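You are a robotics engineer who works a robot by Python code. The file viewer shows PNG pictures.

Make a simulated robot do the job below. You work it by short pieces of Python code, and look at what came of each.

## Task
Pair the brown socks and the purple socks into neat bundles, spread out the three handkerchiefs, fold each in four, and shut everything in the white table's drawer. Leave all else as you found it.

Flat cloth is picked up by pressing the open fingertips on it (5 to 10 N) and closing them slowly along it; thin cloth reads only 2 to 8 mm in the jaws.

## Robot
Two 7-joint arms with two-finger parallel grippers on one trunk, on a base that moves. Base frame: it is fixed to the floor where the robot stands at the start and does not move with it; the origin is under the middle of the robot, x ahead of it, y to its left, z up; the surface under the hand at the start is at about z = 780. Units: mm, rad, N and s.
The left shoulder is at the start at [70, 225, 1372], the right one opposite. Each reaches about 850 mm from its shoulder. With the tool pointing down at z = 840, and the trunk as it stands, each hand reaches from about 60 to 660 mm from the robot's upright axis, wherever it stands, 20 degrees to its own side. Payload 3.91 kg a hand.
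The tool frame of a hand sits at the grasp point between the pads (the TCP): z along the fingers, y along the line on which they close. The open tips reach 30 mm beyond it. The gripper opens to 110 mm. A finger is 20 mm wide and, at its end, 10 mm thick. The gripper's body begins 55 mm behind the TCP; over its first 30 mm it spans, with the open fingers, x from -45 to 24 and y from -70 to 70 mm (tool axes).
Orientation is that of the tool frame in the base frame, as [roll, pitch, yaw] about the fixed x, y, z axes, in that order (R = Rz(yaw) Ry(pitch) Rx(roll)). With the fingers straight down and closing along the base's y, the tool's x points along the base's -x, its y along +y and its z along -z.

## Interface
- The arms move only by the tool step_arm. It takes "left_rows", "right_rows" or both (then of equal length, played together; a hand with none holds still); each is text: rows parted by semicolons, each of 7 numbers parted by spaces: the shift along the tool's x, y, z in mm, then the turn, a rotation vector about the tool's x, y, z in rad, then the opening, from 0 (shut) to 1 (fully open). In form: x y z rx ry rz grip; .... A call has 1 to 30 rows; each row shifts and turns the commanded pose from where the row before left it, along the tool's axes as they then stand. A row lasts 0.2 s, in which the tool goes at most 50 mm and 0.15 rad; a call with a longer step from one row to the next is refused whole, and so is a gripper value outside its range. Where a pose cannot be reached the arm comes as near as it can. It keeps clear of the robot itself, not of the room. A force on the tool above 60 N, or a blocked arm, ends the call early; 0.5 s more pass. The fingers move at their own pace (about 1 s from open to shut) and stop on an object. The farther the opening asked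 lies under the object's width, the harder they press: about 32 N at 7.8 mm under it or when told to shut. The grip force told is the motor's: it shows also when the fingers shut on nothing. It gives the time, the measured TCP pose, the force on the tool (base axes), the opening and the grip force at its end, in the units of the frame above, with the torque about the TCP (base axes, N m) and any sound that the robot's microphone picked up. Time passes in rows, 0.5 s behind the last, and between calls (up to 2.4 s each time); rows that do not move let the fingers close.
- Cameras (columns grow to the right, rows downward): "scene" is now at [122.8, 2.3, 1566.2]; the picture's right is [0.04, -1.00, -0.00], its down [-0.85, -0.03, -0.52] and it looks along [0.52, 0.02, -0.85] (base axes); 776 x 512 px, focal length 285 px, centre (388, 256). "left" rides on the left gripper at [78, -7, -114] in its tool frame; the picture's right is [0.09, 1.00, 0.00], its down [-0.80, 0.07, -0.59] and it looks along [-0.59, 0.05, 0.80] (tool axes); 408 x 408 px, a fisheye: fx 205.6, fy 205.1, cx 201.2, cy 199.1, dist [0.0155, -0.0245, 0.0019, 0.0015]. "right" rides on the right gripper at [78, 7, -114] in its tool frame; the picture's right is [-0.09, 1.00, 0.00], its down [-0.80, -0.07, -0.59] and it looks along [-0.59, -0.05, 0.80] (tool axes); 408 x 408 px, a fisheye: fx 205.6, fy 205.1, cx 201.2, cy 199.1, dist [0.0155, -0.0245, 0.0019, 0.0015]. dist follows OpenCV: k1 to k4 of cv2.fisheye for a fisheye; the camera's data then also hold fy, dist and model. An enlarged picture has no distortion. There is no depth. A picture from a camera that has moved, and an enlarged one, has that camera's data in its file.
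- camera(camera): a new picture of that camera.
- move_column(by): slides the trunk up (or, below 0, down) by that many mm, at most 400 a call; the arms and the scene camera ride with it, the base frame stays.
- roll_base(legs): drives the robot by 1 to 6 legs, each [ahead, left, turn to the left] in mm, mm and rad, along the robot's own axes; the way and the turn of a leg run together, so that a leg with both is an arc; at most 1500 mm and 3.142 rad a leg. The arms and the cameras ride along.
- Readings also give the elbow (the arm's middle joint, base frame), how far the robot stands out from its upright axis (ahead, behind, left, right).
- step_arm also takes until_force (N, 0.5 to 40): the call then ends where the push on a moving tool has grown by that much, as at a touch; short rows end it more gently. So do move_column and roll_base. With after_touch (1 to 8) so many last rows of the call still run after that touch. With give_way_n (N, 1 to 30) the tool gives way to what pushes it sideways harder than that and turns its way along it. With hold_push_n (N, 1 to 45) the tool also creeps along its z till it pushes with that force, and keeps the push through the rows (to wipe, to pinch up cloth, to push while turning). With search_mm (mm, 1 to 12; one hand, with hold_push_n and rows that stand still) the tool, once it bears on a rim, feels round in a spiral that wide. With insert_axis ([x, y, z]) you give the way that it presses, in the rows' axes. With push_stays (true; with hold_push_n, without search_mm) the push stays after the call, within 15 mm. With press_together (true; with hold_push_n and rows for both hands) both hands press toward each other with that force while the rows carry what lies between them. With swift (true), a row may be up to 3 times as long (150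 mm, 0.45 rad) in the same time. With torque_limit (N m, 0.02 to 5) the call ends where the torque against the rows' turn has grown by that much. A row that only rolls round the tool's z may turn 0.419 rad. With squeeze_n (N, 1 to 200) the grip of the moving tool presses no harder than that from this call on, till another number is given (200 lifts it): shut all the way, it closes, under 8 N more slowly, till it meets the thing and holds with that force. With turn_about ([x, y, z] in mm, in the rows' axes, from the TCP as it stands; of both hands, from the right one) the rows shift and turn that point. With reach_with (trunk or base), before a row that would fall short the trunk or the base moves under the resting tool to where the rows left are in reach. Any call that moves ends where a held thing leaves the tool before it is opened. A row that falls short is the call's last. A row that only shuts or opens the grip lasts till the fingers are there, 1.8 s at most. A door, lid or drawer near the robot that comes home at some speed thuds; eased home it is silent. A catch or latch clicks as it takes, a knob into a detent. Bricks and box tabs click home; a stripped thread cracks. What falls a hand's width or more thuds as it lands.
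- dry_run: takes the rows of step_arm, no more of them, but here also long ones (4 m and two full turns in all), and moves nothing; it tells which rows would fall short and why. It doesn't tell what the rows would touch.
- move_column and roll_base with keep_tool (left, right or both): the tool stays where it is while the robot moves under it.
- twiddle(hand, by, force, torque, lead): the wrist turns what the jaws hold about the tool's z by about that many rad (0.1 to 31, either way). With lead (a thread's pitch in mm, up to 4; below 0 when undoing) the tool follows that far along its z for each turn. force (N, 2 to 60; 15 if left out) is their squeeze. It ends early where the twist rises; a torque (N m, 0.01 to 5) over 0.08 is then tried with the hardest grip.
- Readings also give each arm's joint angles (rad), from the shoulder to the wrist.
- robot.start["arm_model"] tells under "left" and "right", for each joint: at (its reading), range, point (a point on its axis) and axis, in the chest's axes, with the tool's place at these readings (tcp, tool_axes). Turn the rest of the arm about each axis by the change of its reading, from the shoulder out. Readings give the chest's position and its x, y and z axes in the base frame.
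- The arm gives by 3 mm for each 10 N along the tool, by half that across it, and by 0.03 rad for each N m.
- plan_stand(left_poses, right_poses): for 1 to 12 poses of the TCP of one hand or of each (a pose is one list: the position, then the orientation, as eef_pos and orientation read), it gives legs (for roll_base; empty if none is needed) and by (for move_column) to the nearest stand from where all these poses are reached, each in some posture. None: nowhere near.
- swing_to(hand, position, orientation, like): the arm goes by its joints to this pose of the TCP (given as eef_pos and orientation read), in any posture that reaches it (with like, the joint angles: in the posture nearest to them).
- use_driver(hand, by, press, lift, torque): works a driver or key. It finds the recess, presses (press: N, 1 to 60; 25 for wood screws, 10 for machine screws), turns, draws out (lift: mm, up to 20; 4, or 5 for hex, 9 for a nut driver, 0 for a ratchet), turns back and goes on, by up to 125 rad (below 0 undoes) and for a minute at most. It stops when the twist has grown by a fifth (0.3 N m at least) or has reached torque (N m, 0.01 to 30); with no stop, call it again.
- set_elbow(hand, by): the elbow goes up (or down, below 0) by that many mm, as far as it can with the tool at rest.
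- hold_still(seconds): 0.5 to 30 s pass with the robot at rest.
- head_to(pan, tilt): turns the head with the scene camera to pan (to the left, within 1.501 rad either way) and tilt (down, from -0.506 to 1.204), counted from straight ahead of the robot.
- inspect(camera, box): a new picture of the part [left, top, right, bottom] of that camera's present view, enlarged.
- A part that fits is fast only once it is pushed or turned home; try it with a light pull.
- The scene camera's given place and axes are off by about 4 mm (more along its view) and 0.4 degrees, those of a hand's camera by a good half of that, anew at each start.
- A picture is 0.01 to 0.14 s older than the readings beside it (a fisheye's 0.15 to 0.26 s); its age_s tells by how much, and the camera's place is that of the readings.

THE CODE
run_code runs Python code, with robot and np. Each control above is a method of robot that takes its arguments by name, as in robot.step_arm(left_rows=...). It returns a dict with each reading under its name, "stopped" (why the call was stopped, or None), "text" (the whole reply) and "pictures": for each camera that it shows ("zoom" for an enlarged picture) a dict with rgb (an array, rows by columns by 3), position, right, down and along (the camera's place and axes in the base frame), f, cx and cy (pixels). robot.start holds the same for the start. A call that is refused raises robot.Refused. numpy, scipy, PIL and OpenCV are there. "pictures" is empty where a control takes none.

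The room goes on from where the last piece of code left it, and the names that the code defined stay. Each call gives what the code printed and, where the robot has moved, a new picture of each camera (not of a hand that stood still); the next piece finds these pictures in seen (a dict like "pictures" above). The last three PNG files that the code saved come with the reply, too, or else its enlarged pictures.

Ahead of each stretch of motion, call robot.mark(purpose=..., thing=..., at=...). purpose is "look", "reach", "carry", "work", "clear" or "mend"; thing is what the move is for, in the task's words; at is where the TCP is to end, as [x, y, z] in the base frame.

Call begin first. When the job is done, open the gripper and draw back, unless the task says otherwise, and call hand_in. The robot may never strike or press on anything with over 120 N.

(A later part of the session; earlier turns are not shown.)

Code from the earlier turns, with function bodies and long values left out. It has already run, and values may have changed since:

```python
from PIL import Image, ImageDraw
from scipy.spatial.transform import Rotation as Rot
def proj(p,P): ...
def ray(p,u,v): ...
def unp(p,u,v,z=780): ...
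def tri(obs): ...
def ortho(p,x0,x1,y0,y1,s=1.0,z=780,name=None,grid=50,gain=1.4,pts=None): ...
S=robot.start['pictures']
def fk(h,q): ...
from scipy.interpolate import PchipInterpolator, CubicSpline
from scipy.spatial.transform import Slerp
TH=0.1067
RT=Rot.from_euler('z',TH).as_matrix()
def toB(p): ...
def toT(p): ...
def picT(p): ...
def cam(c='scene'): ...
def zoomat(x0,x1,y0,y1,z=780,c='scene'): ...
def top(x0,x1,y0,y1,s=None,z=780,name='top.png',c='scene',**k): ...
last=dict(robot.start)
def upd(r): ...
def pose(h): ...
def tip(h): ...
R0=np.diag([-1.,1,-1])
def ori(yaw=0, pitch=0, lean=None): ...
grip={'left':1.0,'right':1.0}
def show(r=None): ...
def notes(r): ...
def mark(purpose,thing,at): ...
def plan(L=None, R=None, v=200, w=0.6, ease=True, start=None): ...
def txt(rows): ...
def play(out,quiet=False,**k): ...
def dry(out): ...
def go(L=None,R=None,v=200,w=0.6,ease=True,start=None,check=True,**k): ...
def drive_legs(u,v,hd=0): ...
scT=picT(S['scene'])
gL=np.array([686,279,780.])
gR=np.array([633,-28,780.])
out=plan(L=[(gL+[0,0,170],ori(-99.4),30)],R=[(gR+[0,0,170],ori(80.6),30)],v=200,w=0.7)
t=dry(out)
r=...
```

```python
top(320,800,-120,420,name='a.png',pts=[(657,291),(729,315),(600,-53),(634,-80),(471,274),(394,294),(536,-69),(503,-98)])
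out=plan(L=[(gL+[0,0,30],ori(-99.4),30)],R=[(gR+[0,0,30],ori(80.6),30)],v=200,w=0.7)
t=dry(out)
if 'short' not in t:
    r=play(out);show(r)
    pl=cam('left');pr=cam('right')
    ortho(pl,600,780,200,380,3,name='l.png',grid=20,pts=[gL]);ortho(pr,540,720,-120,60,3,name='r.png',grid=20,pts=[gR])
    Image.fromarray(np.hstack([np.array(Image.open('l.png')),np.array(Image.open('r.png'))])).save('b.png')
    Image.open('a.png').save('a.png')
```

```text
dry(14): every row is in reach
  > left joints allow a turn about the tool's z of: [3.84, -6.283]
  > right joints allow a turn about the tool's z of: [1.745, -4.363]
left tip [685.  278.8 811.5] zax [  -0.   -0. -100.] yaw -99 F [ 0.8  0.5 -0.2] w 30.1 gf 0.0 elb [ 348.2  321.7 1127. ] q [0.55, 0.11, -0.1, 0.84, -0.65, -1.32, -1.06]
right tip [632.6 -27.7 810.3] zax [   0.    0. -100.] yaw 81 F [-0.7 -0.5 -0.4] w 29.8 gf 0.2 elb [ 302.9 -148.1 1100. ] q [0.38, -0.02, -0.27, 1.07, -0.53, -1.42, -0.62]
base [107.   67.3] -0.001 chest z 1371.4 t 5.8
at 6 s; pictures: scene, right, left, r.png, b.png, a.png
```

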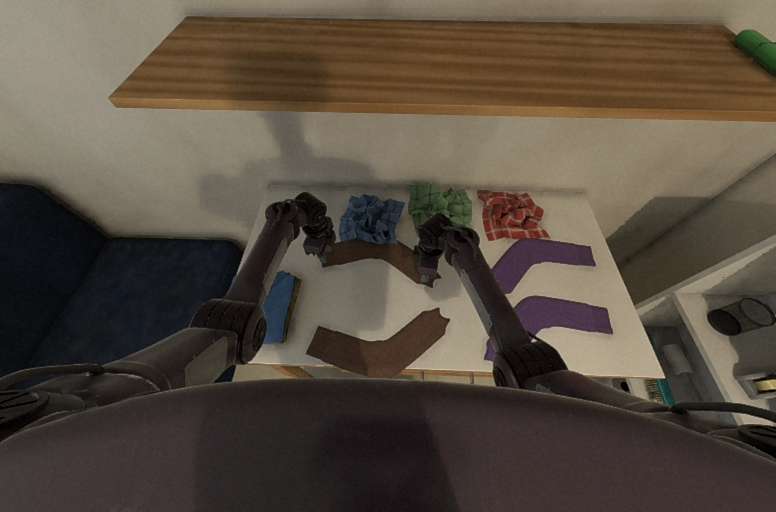

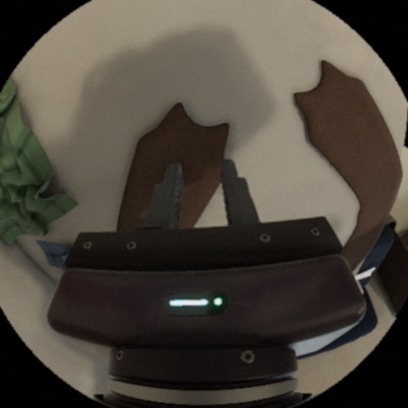

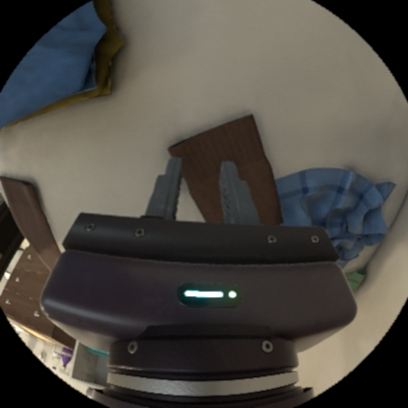

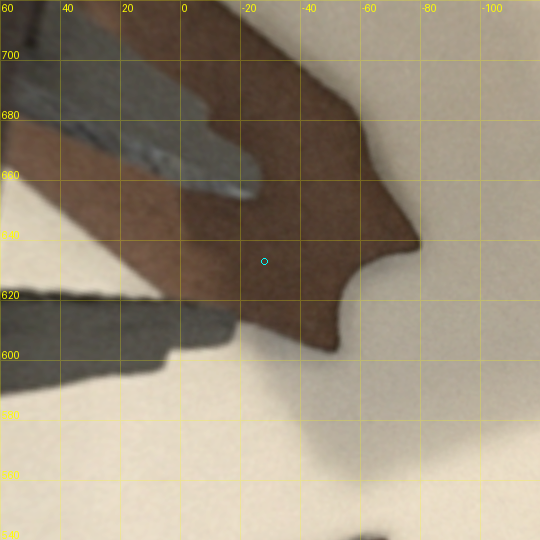

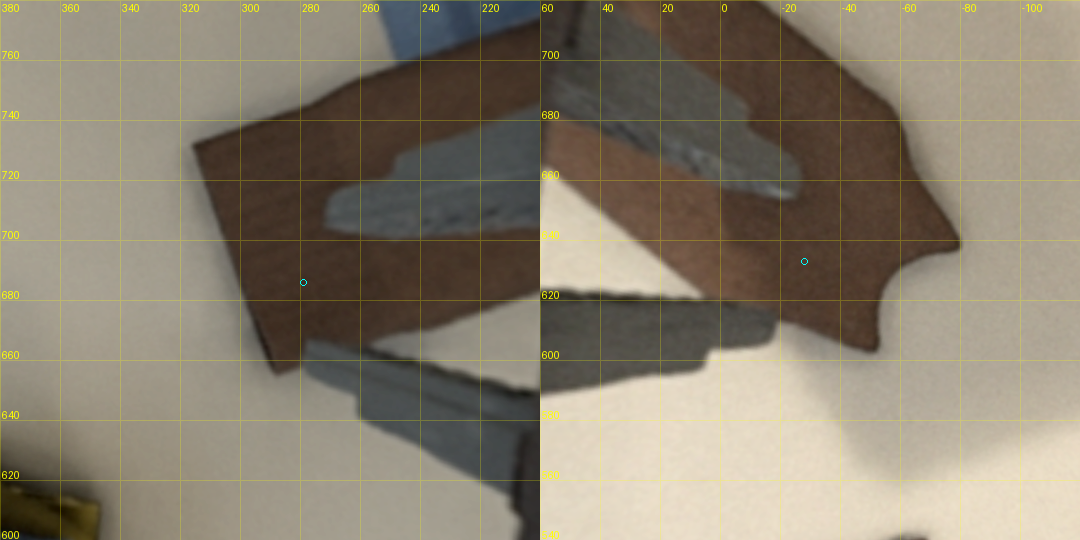

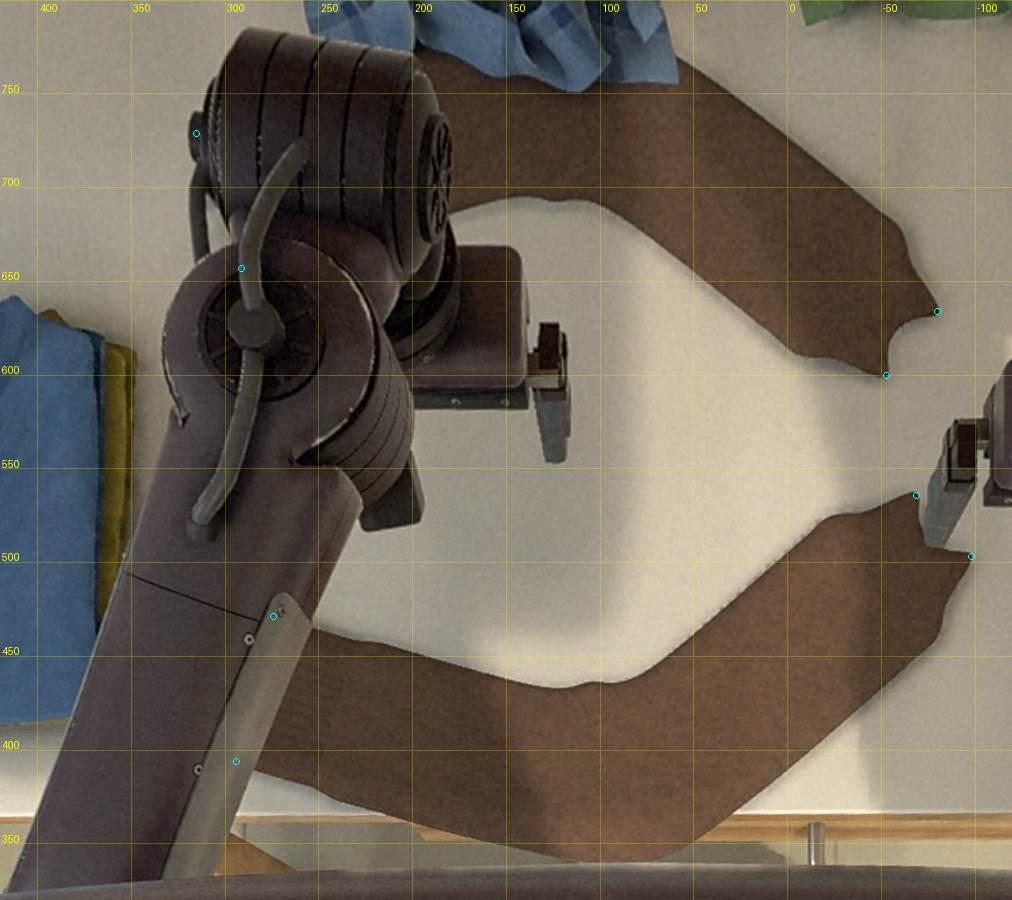

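```python
gL=np.array([687,277,780.]);gR=np.array([637,-28,780.])
mark('reach','far brown sock',gL+[0,0,30])
r=go(L=[(gL+[0,0,9],None,30)],R=[(gR+[0,0,9],None,30)],v=80)
def still(gs): return '; '.join('0 0 0 0 0 0 %.3f'%g for g in gs)
g=grip['left']
r=upd(robot.step_arm(left_rows=still([g]*6),right_rows=still([g]*6),hold_push_n=7));notes(r);show(r)
```

```text
> left joints allow a turn about the tool's z of: [3.665, -6.283]
  > right joints allow a turn about the tool's z of: [1.396, -4.363]
  > left joints allow a turn about the tool's z of: [2.618, -5.934]
  > right joints allow a turn about the tool's z of: [1.396, -4.363]
left tip [687.5 277.1 782.3] zax [   0.   -0. -100.] yaw -99 F [ 1.1 -1.4  5.8] w 30.1 gf 0.1 elb [ 361.2  320.4 1137. ] q [0.6, 0.11, -0.18, 0.67, -0.56, -1.2, -1.11]
right tip [636.9 -28.3 782.2] zax [   1.    0. -100.] yaw 81 F [ 0.4 -0.1  7.8] w 29.8 gf 0.0 elb [ 315.8 -150.5 1106. ] q [0.42, -0.01, -0.33, 0.94, -0.48, -1.31, -0.64]
base [107.   67.3] -0.001 chest z 1371.6 t 8.3
at 8 s; pictures: scene, right, left
```

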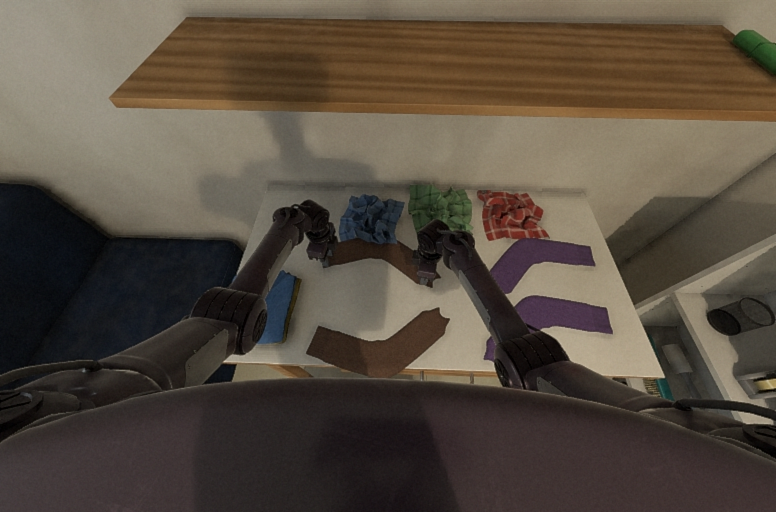

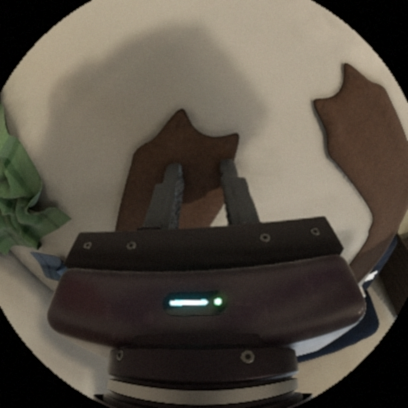

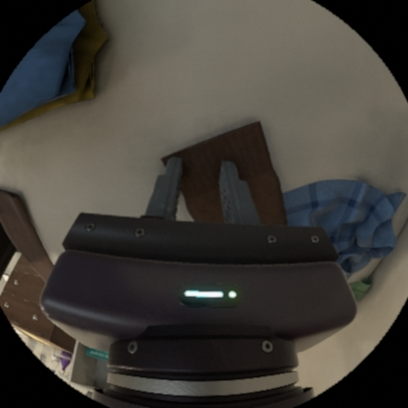

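```python
def notes(r):
    for l in r['text'].split('\n'):
        if not any(l.startswith(k) for k in ('t:','left_','right_','trunk travel','robot x','stands out','chest','head pan','left joints','right joints')): print('  >',l)
gs=list(np.linspace(g,0,8)[1:])+[0,0]
r=upd(robot.step_arm(left_rows=still(gs),right_rows=still(gs),hold_push_n=7));notes(r);show(r)
grip['left']=grip['right']=0.
def hands(name='h.png',box=[110,80,300,240],gain=1.5):
    ims=[robot.inspect(camera=c,box=box)['pictures']['zoom']['rgb'] for c in ('left','right')]
    Image.fromarray(np.clip(np.hstack(ims)*gain,0,255).astype(np.uint8)).resize((1224,612)).save(name)
hands()
```

```text
left tip [688.1 277.3 782.2] zax [   0.   -0. -100.] yaw -99 F [2.1 0.4 6.6] w 3.4 gf 32.0 elb [ 363.2  320.1 1138. ] q [0.61, 0.11, -0.18, 0.66, -0.56, -1.19, -1.11]
right tip [637.9 -28.2 782.2] zax [   1.    0. -100.] yaw 81 F [0.3 0.8 6.8] w 1.9 gf 32.3 elb [ 316.8 -150.6 1107. ] q [0.43, -0.01, -0.33, 0.93, -0.48, -1.3, -0.64]
base [107.   67.3] -0.001 chest z 1371.4 t 17.4
at 17 s; pictures: scene, right, left, h.png
```

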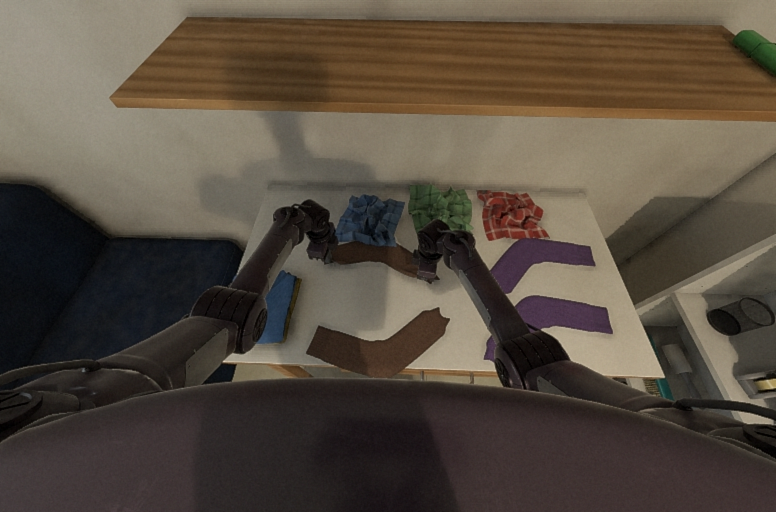

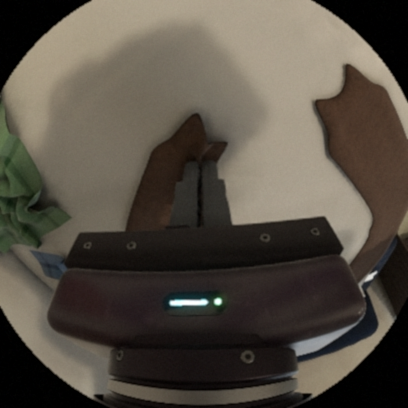

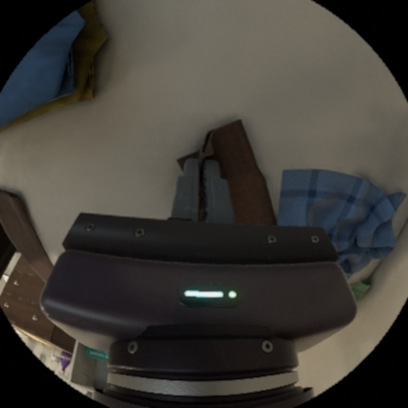

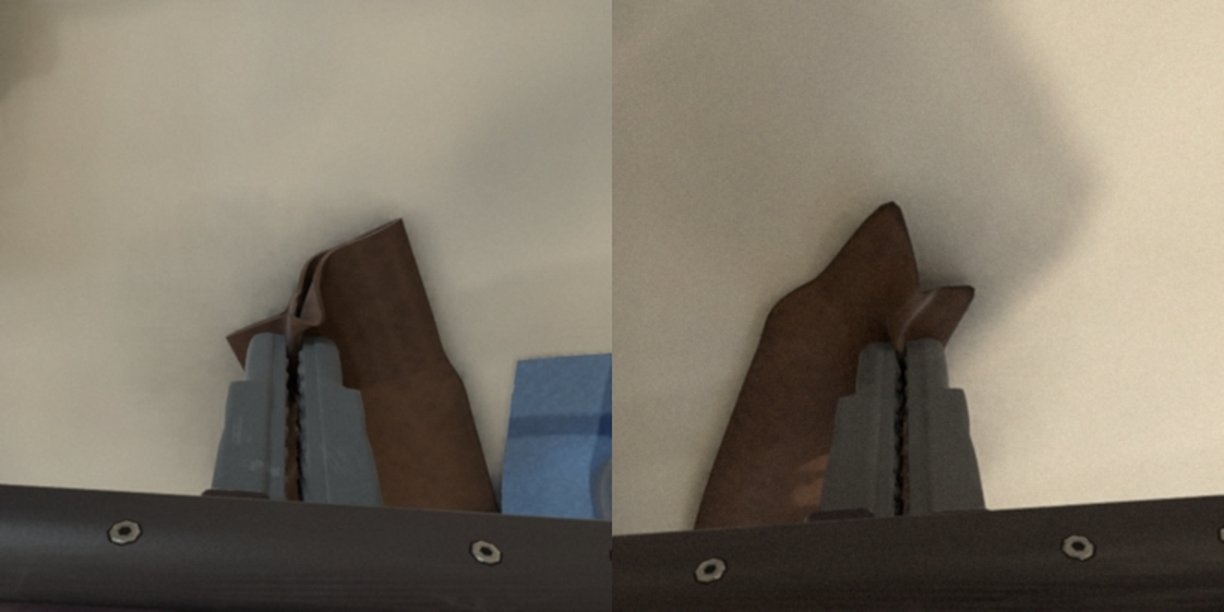

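```python
o=np.array([536,-69,0.]);ca=np.array([-0.186,0.9825,0]);cb=np.array([-0.9825,-0.186,0])
def nb(a,b,h): return o+a*ca+b*cb+[0,0,780+h]
aL,aR=339.8,30.7
mark('carry','far brown sock',nb(aL,170,180))
out=plan(L=[(gL+[-35,0,35],),(gL+[-110,-4,130],ori(-93)),(nb(aL,60,165),ori(-83)),(nb(aL,168,150),ori(-79.3))],
         R=[(gR+[-35,0,35],),(gR+[-85,-4,130],ori(87)),(nb(aR,60,165),ori(97)),(nb(aR,168,150),ori(100.7))],v=130)
t=dry(out)
if 'short' not in t:
    r=play(out);show(r);hands(box=[0,0,408,408])
```

```text
dry(19): every row is in reach
left tip [306.4 233.2 926.7] zax [   0.    0. -100.] yaw -79 F [0.9 0.  0. ] w 3.4 gf 32.3 elb [ -11.3  401.5 1165. ] q [-0.8, 0.4, -0.36, 2.45, 0.21, -1.58, -1.06]
right tip [364.4 -68.9 928.5] zax [  -1.   -0. -100.] yaw 100 F [ 0.4  1.7 -0.3] w 1.9 gf 31.8 elb [  30.2 -187.3 1110. ] q [-0.57, 0.11, -0.27, 2.31, -0.3, -1.75, -1.17]
base [107.   67.3] -0.001 chest z 1372.0 t 23.6
at 24 s; pictures: scene, right, left, h.png
```

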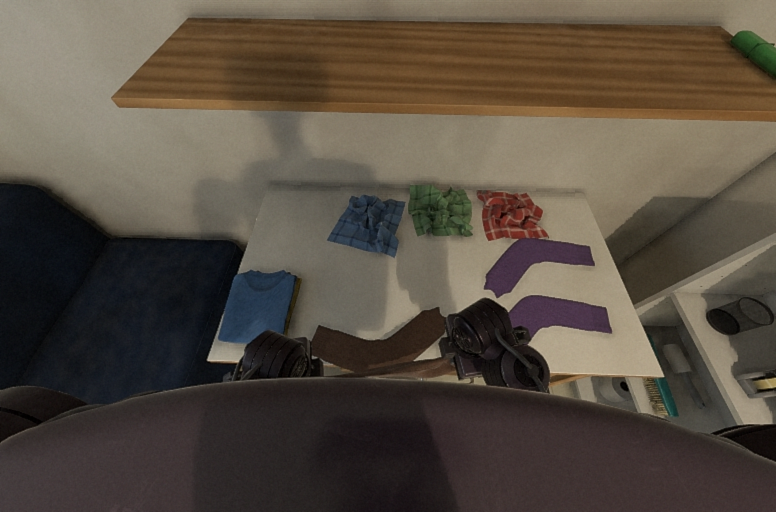

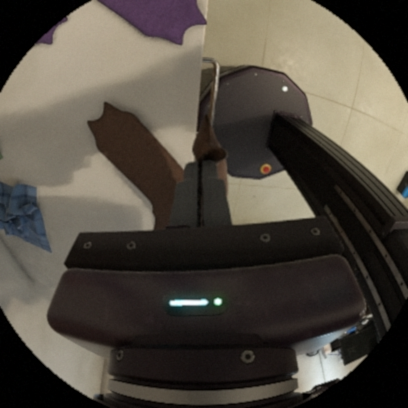

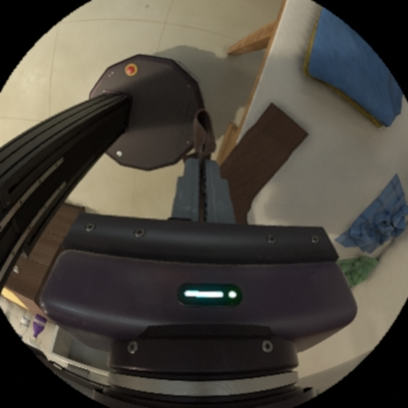

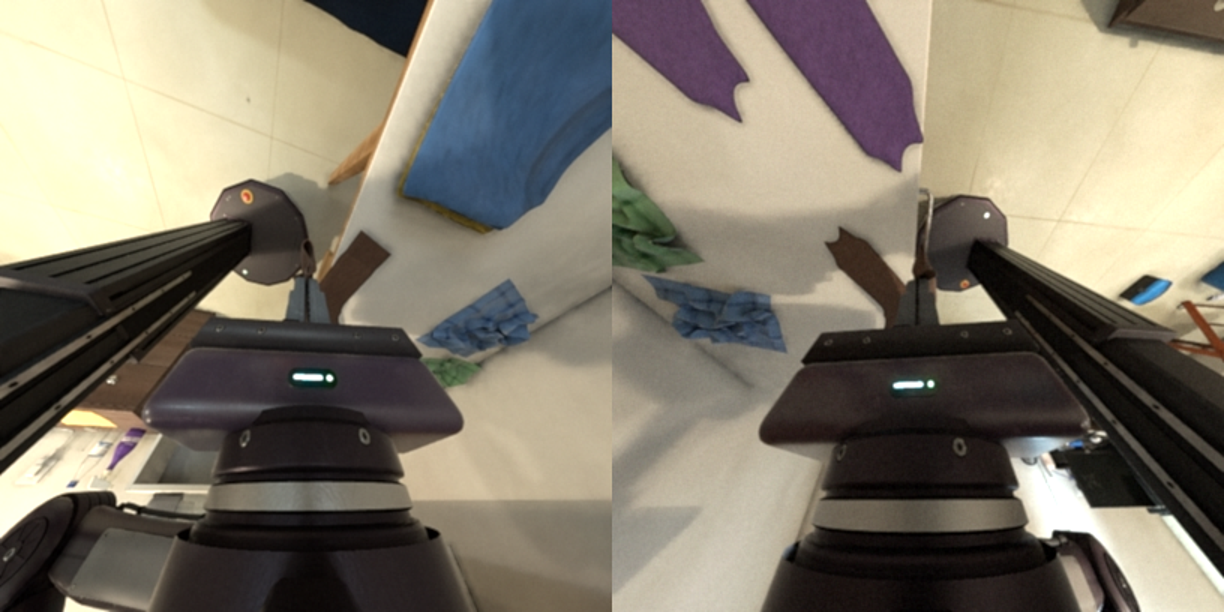

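```python
def zoom(box,name='z.png',c='scene',gain=1.5):
    p=picT(robot.inspect(camera=c,box=box)['pictures']['zoom'])
    Image.fromarray(np.clip(p['rgb']*gain,0,255).astype(np.uint8)).save(name);return p
pz=zoom([280,280,490,400])
```

```text
at 24 s; pictures: z.png
```

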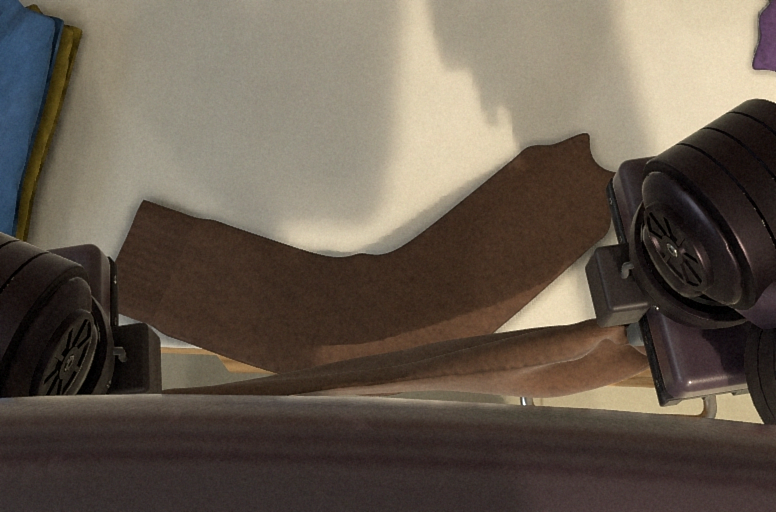

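```python
arc=[(168,114),(140,112),(105,100),(72,70),(52,35),(46,14)]
mark('carry','far brown sock',nb(aL,46,44))
r=go(L=[(nb(aL,b,h),) for b,h in arc],R=[(nb(aR,b,h),) for b,h in arc],v=90);show(r)
top(320,620,-150,350,name='a.png');hands()
```

```text
left tip [428.5 256.8 793. ] zax [   0.    0. -100.] yaw -79 F [ 0.3 -0.1  0.1] w 3.4 gf 32.1 elb [  76.4  300.6 1089. ] q [-0.4, 0.04, -0.13, 1.82, 0.09, -1.42, -1.34]
right tip [485.5 -47.5 793.8] zax [  -1.   -0. -100.] yaw 100 F [-1.3  1.9 -0.1] w 1.9 gf 31.8 elb [ 156.3 -174.6 1072. ] q [-0.13, 0.07, -0.31, 1.61, -0.28, -1.47, -1.16]
base [107.   67.3] -0.001 chest z 1372.0 t 27.0
at 27 s; pictures: scene, right, left, a.png, h.png
```

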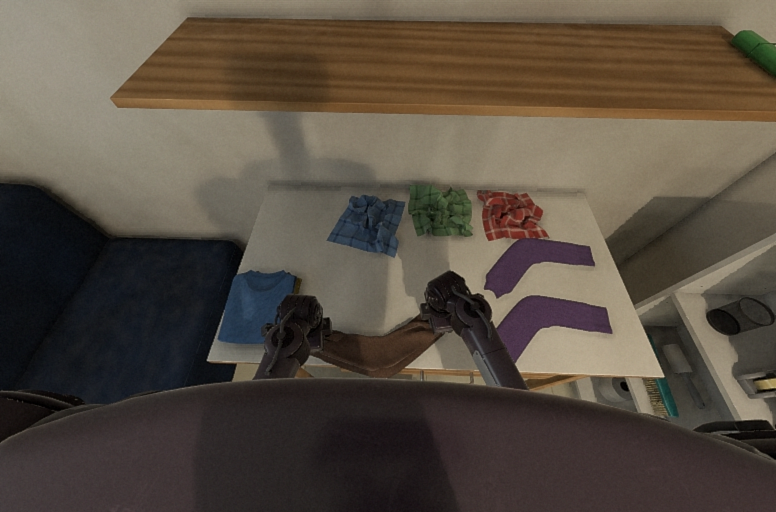

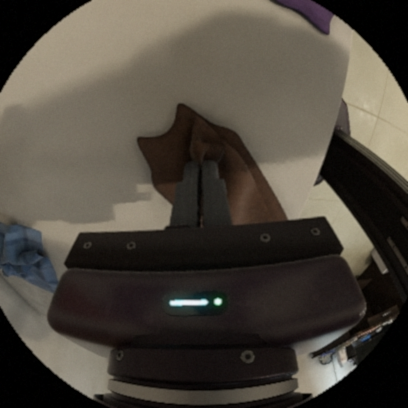

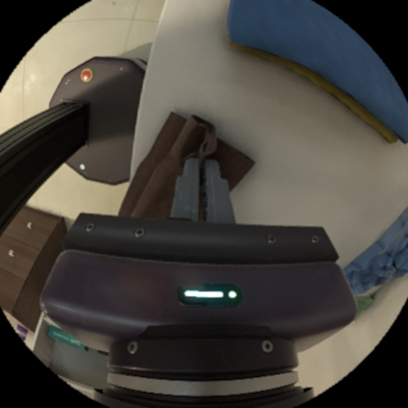

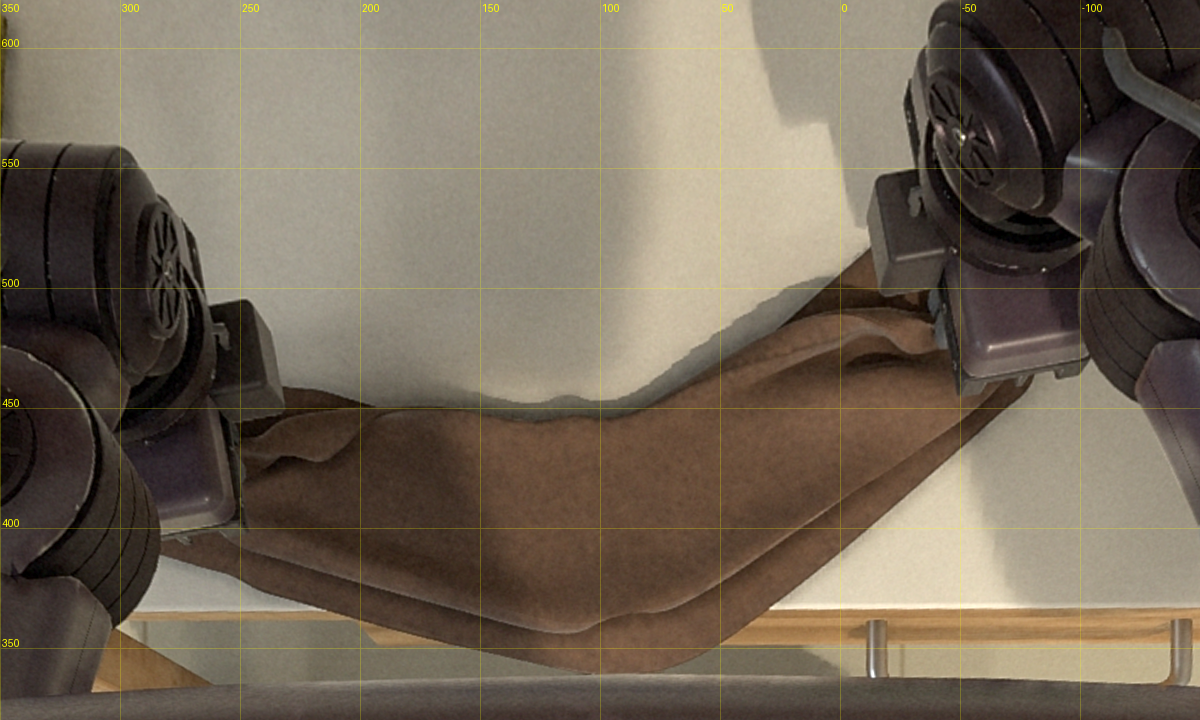

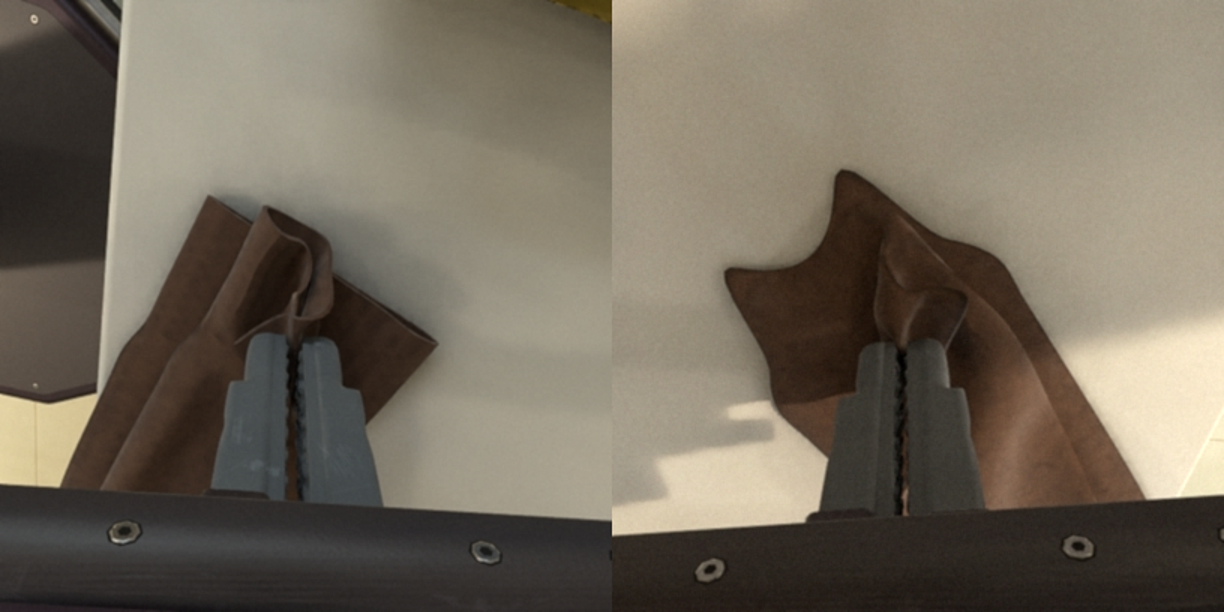

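```python
mark('clear','far brown sock',nb(aL,50,42))
r=go(L=[(nb(aL,53,12),None,0),(None,None,55)],R=[(nb(aR,53,12),None,0),(None,None,55)],v=40);show(r)
top(320,620,-150,350,name='a.png');hands()
```

```text
left tip [420.4 255.  791.9] zax [  -0.   -0. -100.] yaw -79 F [ 0.7 -0.6  1.1] w 55.2 gf 0.0 elb [  70.6  302.2 1091. ] q [-0.43, 0.05, -0.14, 1.84, 0.1, -1.41, -1.33]
right tip [478.5 -48.3 792.1] zax [  -1.   -0. -100.] yaw 100 F [1.2 1.2 0.3] w 55.5 gf 0.1 elb [ 150. -177. 1073.] q [-0.15, 0.08, -0.31, 1.62, -0.28, -1.46, -1.15]
base [107.   67.3] -0.001 chest z 1371.9 t 28.5
at 29 s; pictures: scene, right, left, a.png, h.png
```

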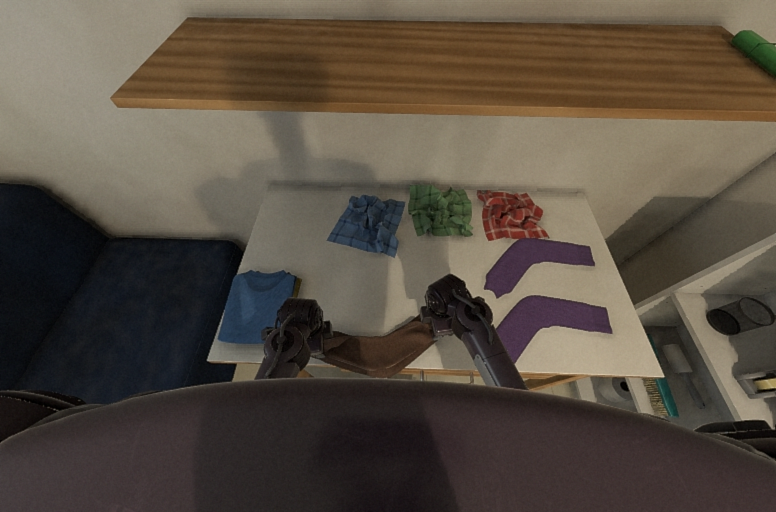

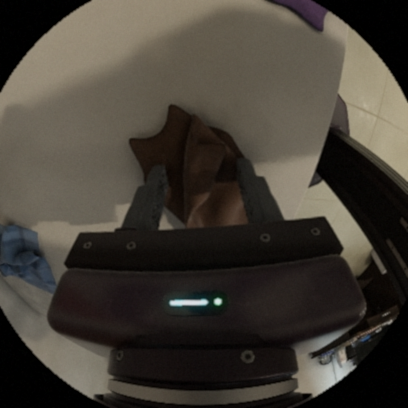

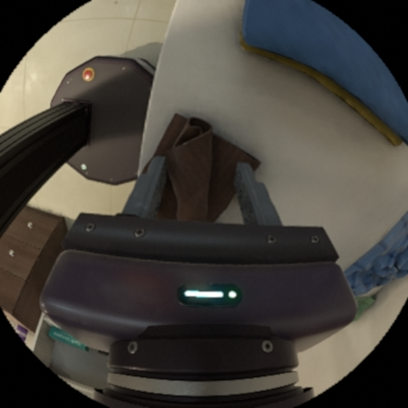

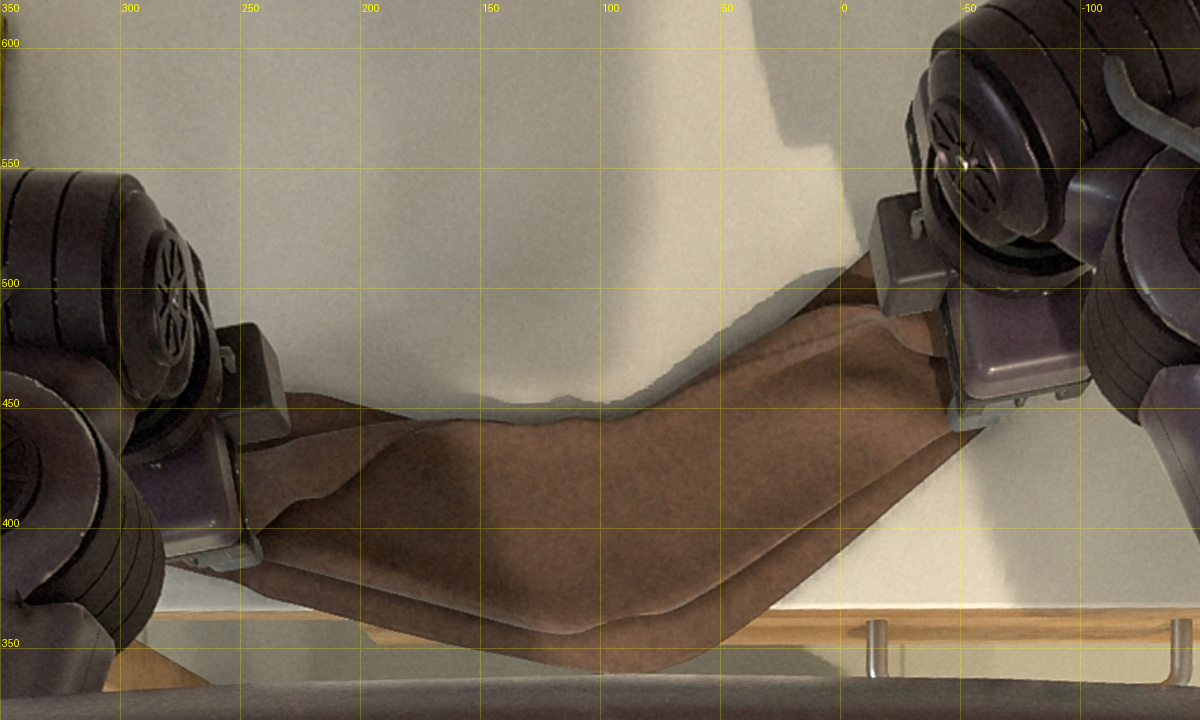

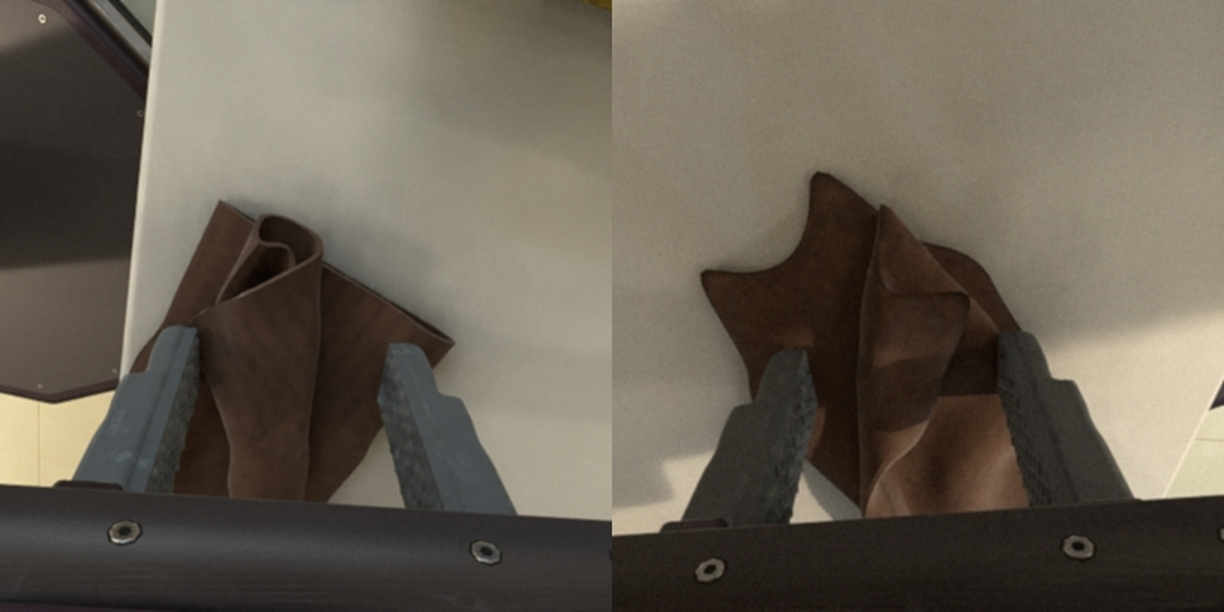

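```python
mark('work','far brown sock',nb(aL,-25,45))
r=go(L=[(nb(aL,15,13),),(nb(aL,-25,13),)],R=[(nb(aR,15,12),),(nb(aR,-25,12),)],v=60);show(r)
top(320,620,-150,350,name='a.png');hands(box=[110,60,350,260])
```

```text
left tip [497.4 269.9 793.9] zax [  -0.   -0. -100.] yaw -79 F [-0.3 -0.3  0. ] w 55.2 gf 0.0 elb [ 139.9  291.8 1074. ] q [-0.19, 0.01, -0.07, 1.65, 0.04, -1.46, -1.36]
right tip [554.8 -34.2 792.7] zax [  -1.   -0. -100.] yaw 100 F [1.  1.1 0.3] w 55.5 gf 0.0 elb [ 222.8 -154.6 1075. ] q [0.1, 0.0, -0.3, 1.37, -0.29, -1.46, -1.17]
base [107.   67.3] -0.001 chest z 1372.0 t 30.7
at 31 s; pictures: scene, right, left, a.png, h.png
```

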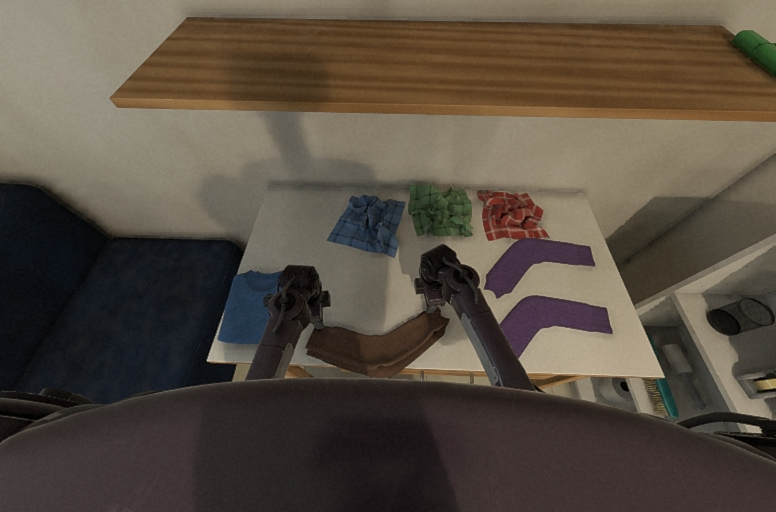

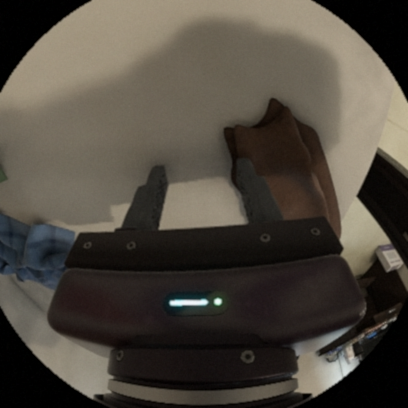

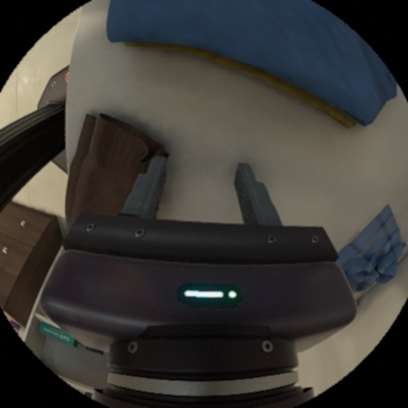

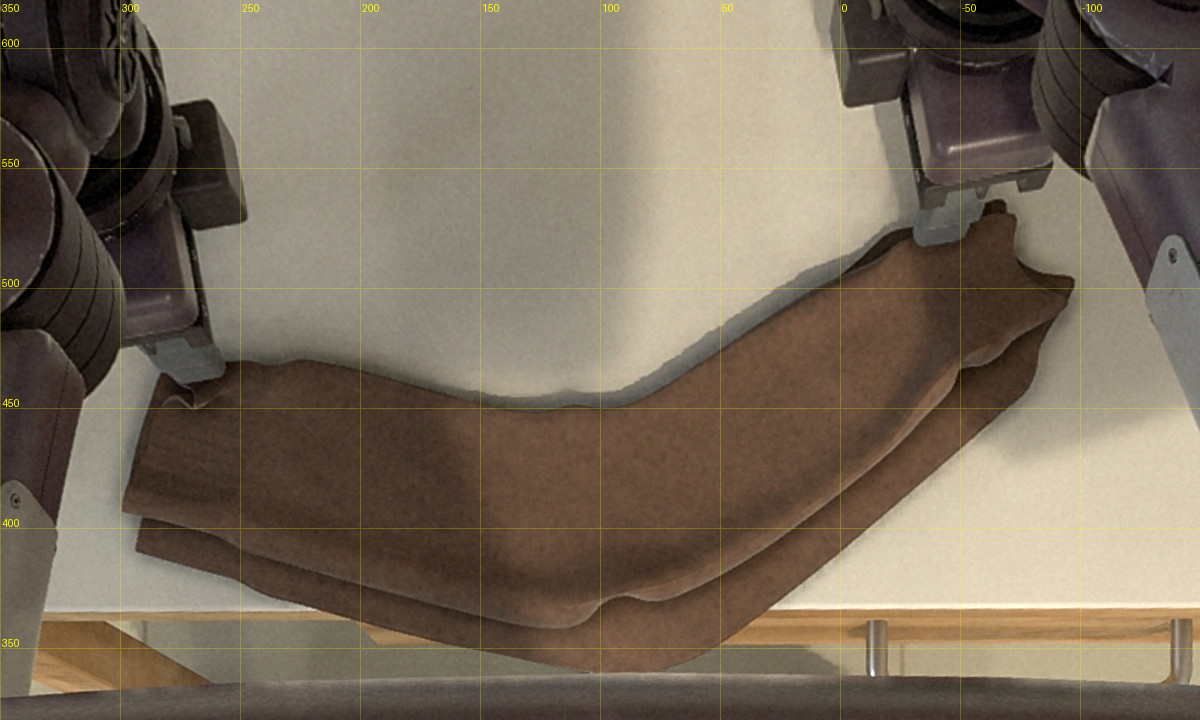

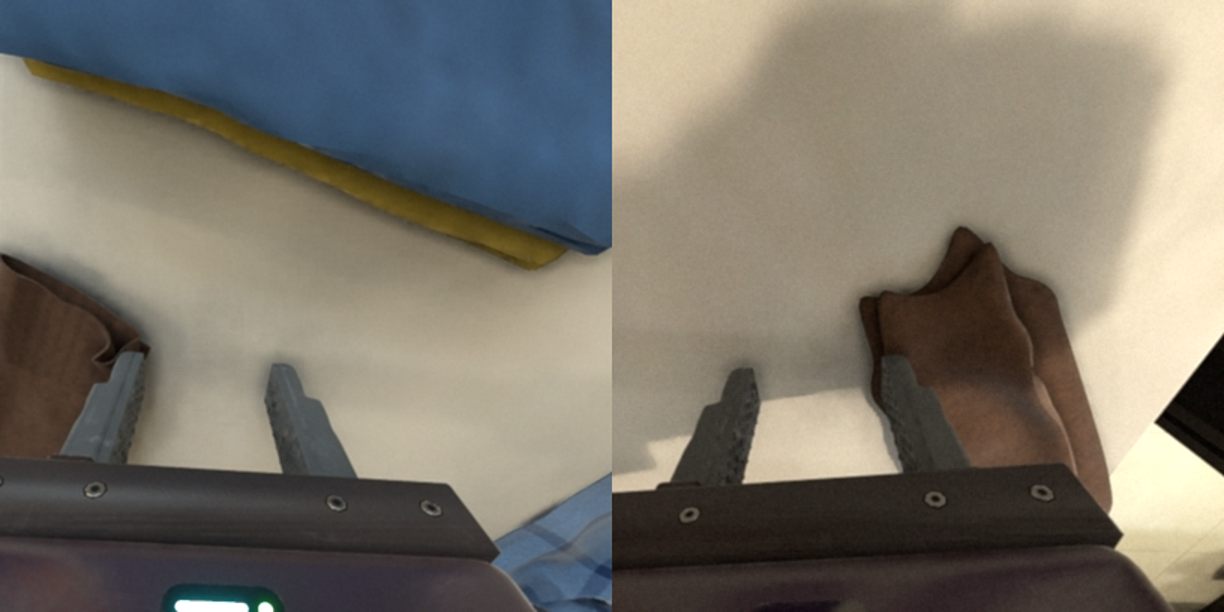

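```python
gR=np.array([494,-52,780.])
mark('reach','brown socks',gR+[0,0,45])
out=plan(L=[([515,275,825],),([520,340,870],ori(-75)),([520,410,880],ori(-70))],
         R=[([560,-36,815],),(gR+[15,3,45],ori(55),42),(gR+[0,0,18],ori(42),42)],v=130)
t=dry(out)
if 'short' not in t:
    r=play(out);show(r)
    top(640,1060,-500,330,name='a.png');hands()
```

```text
dry(12): every row is in reach
left tip [520.3 409.5 879.2] zax [   0.   -0. -100.] yaw -70 F [-0.3 -1.9 -0.5] w 55.2 gf 0.1 elb [ 178.8  288.6 1071. ] q [-0.05, -0.03, 0.35, 1.77, -0.02, -1.7, -1.55]
right tip [493.8 -51.6 797.5] zax [  -0.   -0. -100.] yaw 42 F [1.  0.3 1.9] w 42.5 gf 0.0 elb [ 153.5 -163.3 1072. ] q [-0.13, 0.04, -0.35, 1.61, 0.16, -1.48, -0.54]
base [107.   67.3] -0.001 chest z 1372.0 t 33.6
at 34 s; pictures: scene, right, left, a.png, h.png
```

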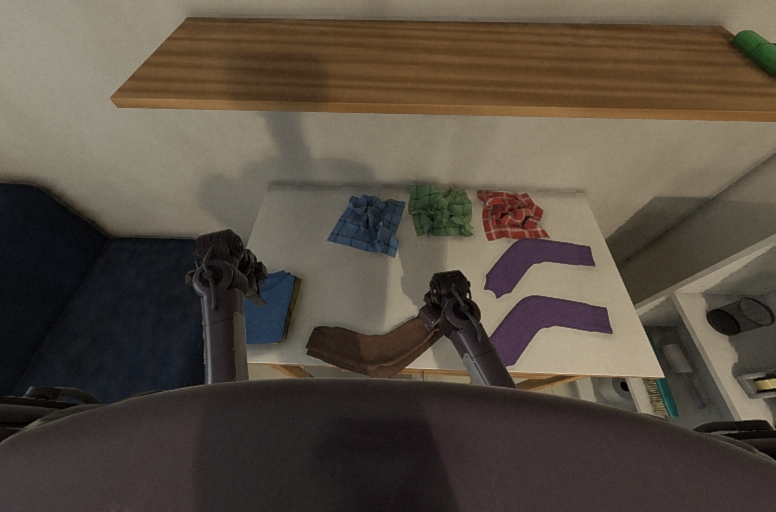

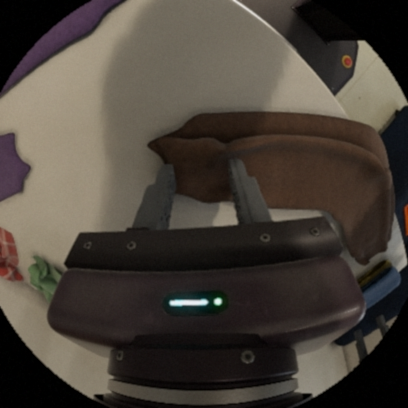

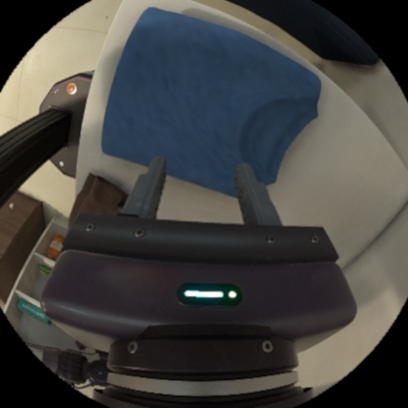

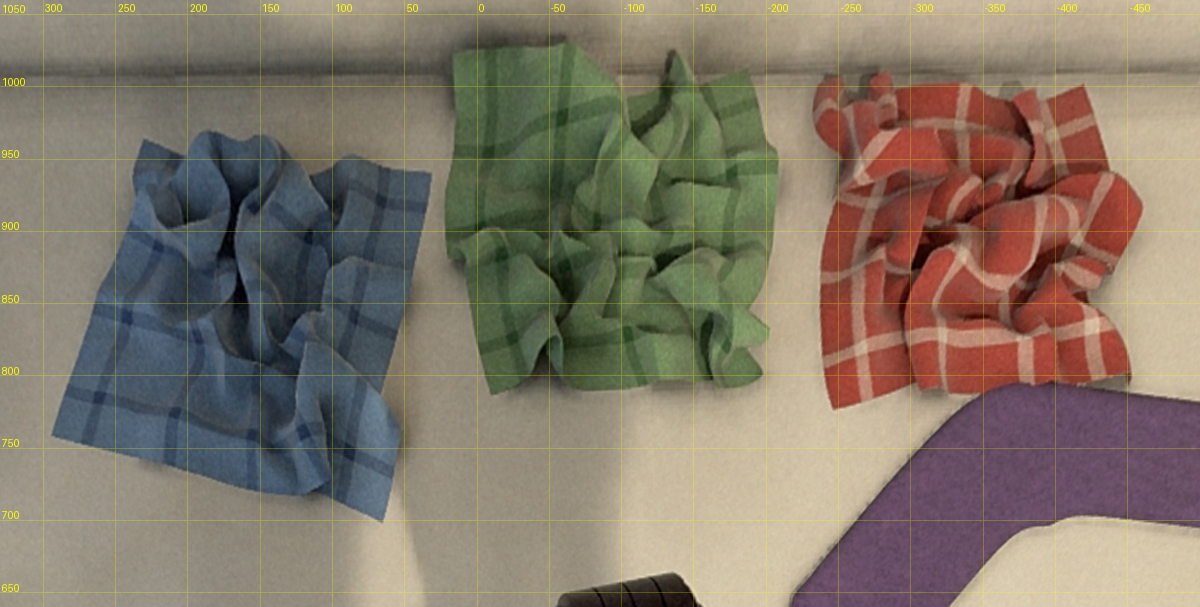

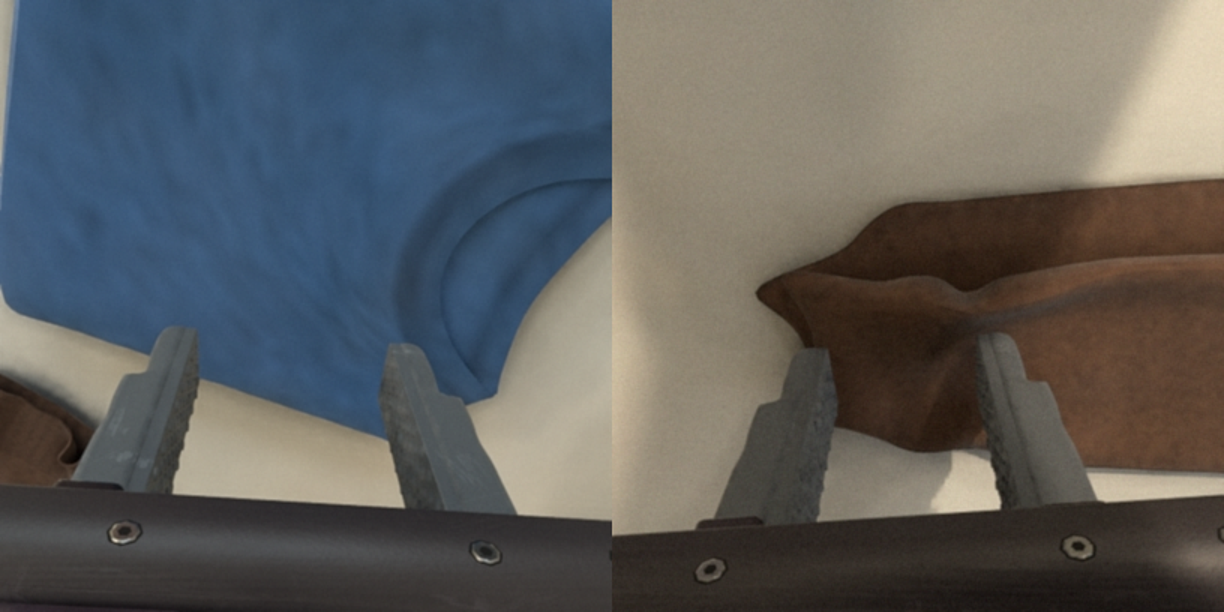

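```python
def pinch(hs,F=7,nstill=4,step=9,final=0):
    rows={}
    n=max(int(np.ceil((grip[h]*110-12)/step)) for h in hs)
    for h in hs:
        g=grip[h]; gs=[g]*nstill+list(np.linspace(g,max(12,final)/110,n+1)[1:])+[final/110]
        rows[h+'_rows']=still(gs); grip[h]=final/110
    r=upd(robot.step_arm(**rows,hold_push_n=F));notes(r);return r
gR=np.array([491,-49,780.])
r=go(R=[(gR+[0,0,9],None,42)],v=60)
r=pinch(['right'],8);show(r)
zoom([110,80,300,240],c='right')
```

```text
left tip [520.2 409.6 879.3] zax [   0.   -0. -100.] yaw -70 F [-0.4 -1.9 -0.5] w 55.2 gf 0.1 elb [ 178.8  288.6 1072. ] q [-0.05, -0.03, 0.35, 1.77, -0.02, -1.7, -1.55]
right tip [491.6 -48.4 784.3] zax [   1.   -0. -100.] yaw 42 F [1.9 2.2 8.1] w 6.8 gf 15.6 elb [ 153.7 -161.3 1072. ] q [-0.13, 0.03, -0.36, 1.58, 0.16, -1.43, -0.54]
base [107.   67.3] -0.001 chest z 1372.0 t 42.2
at 42 s; pictures: scene, right, z.png
```

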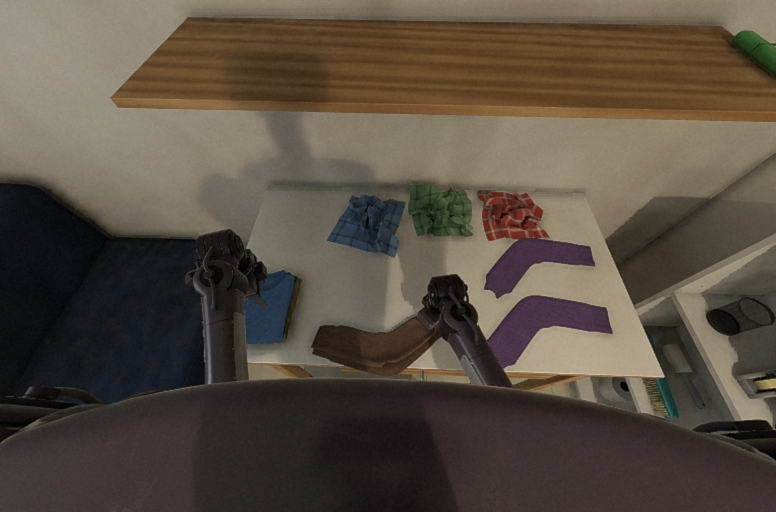

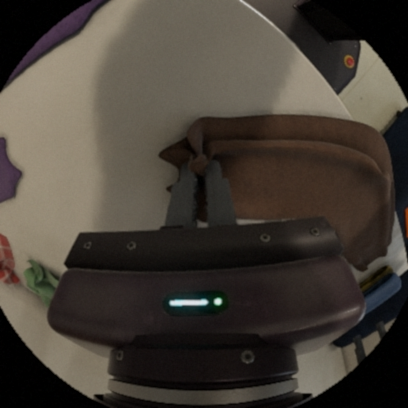

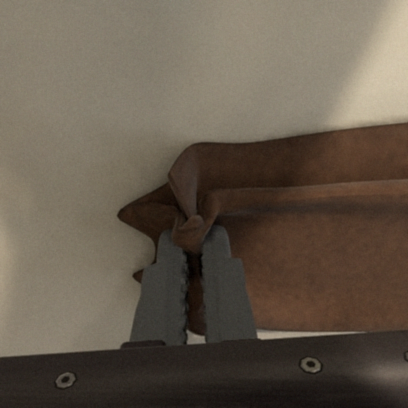

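```python
top(320,620,-150,350,name='a.png')
```

```text
at 42 s; pictures: a.png
```

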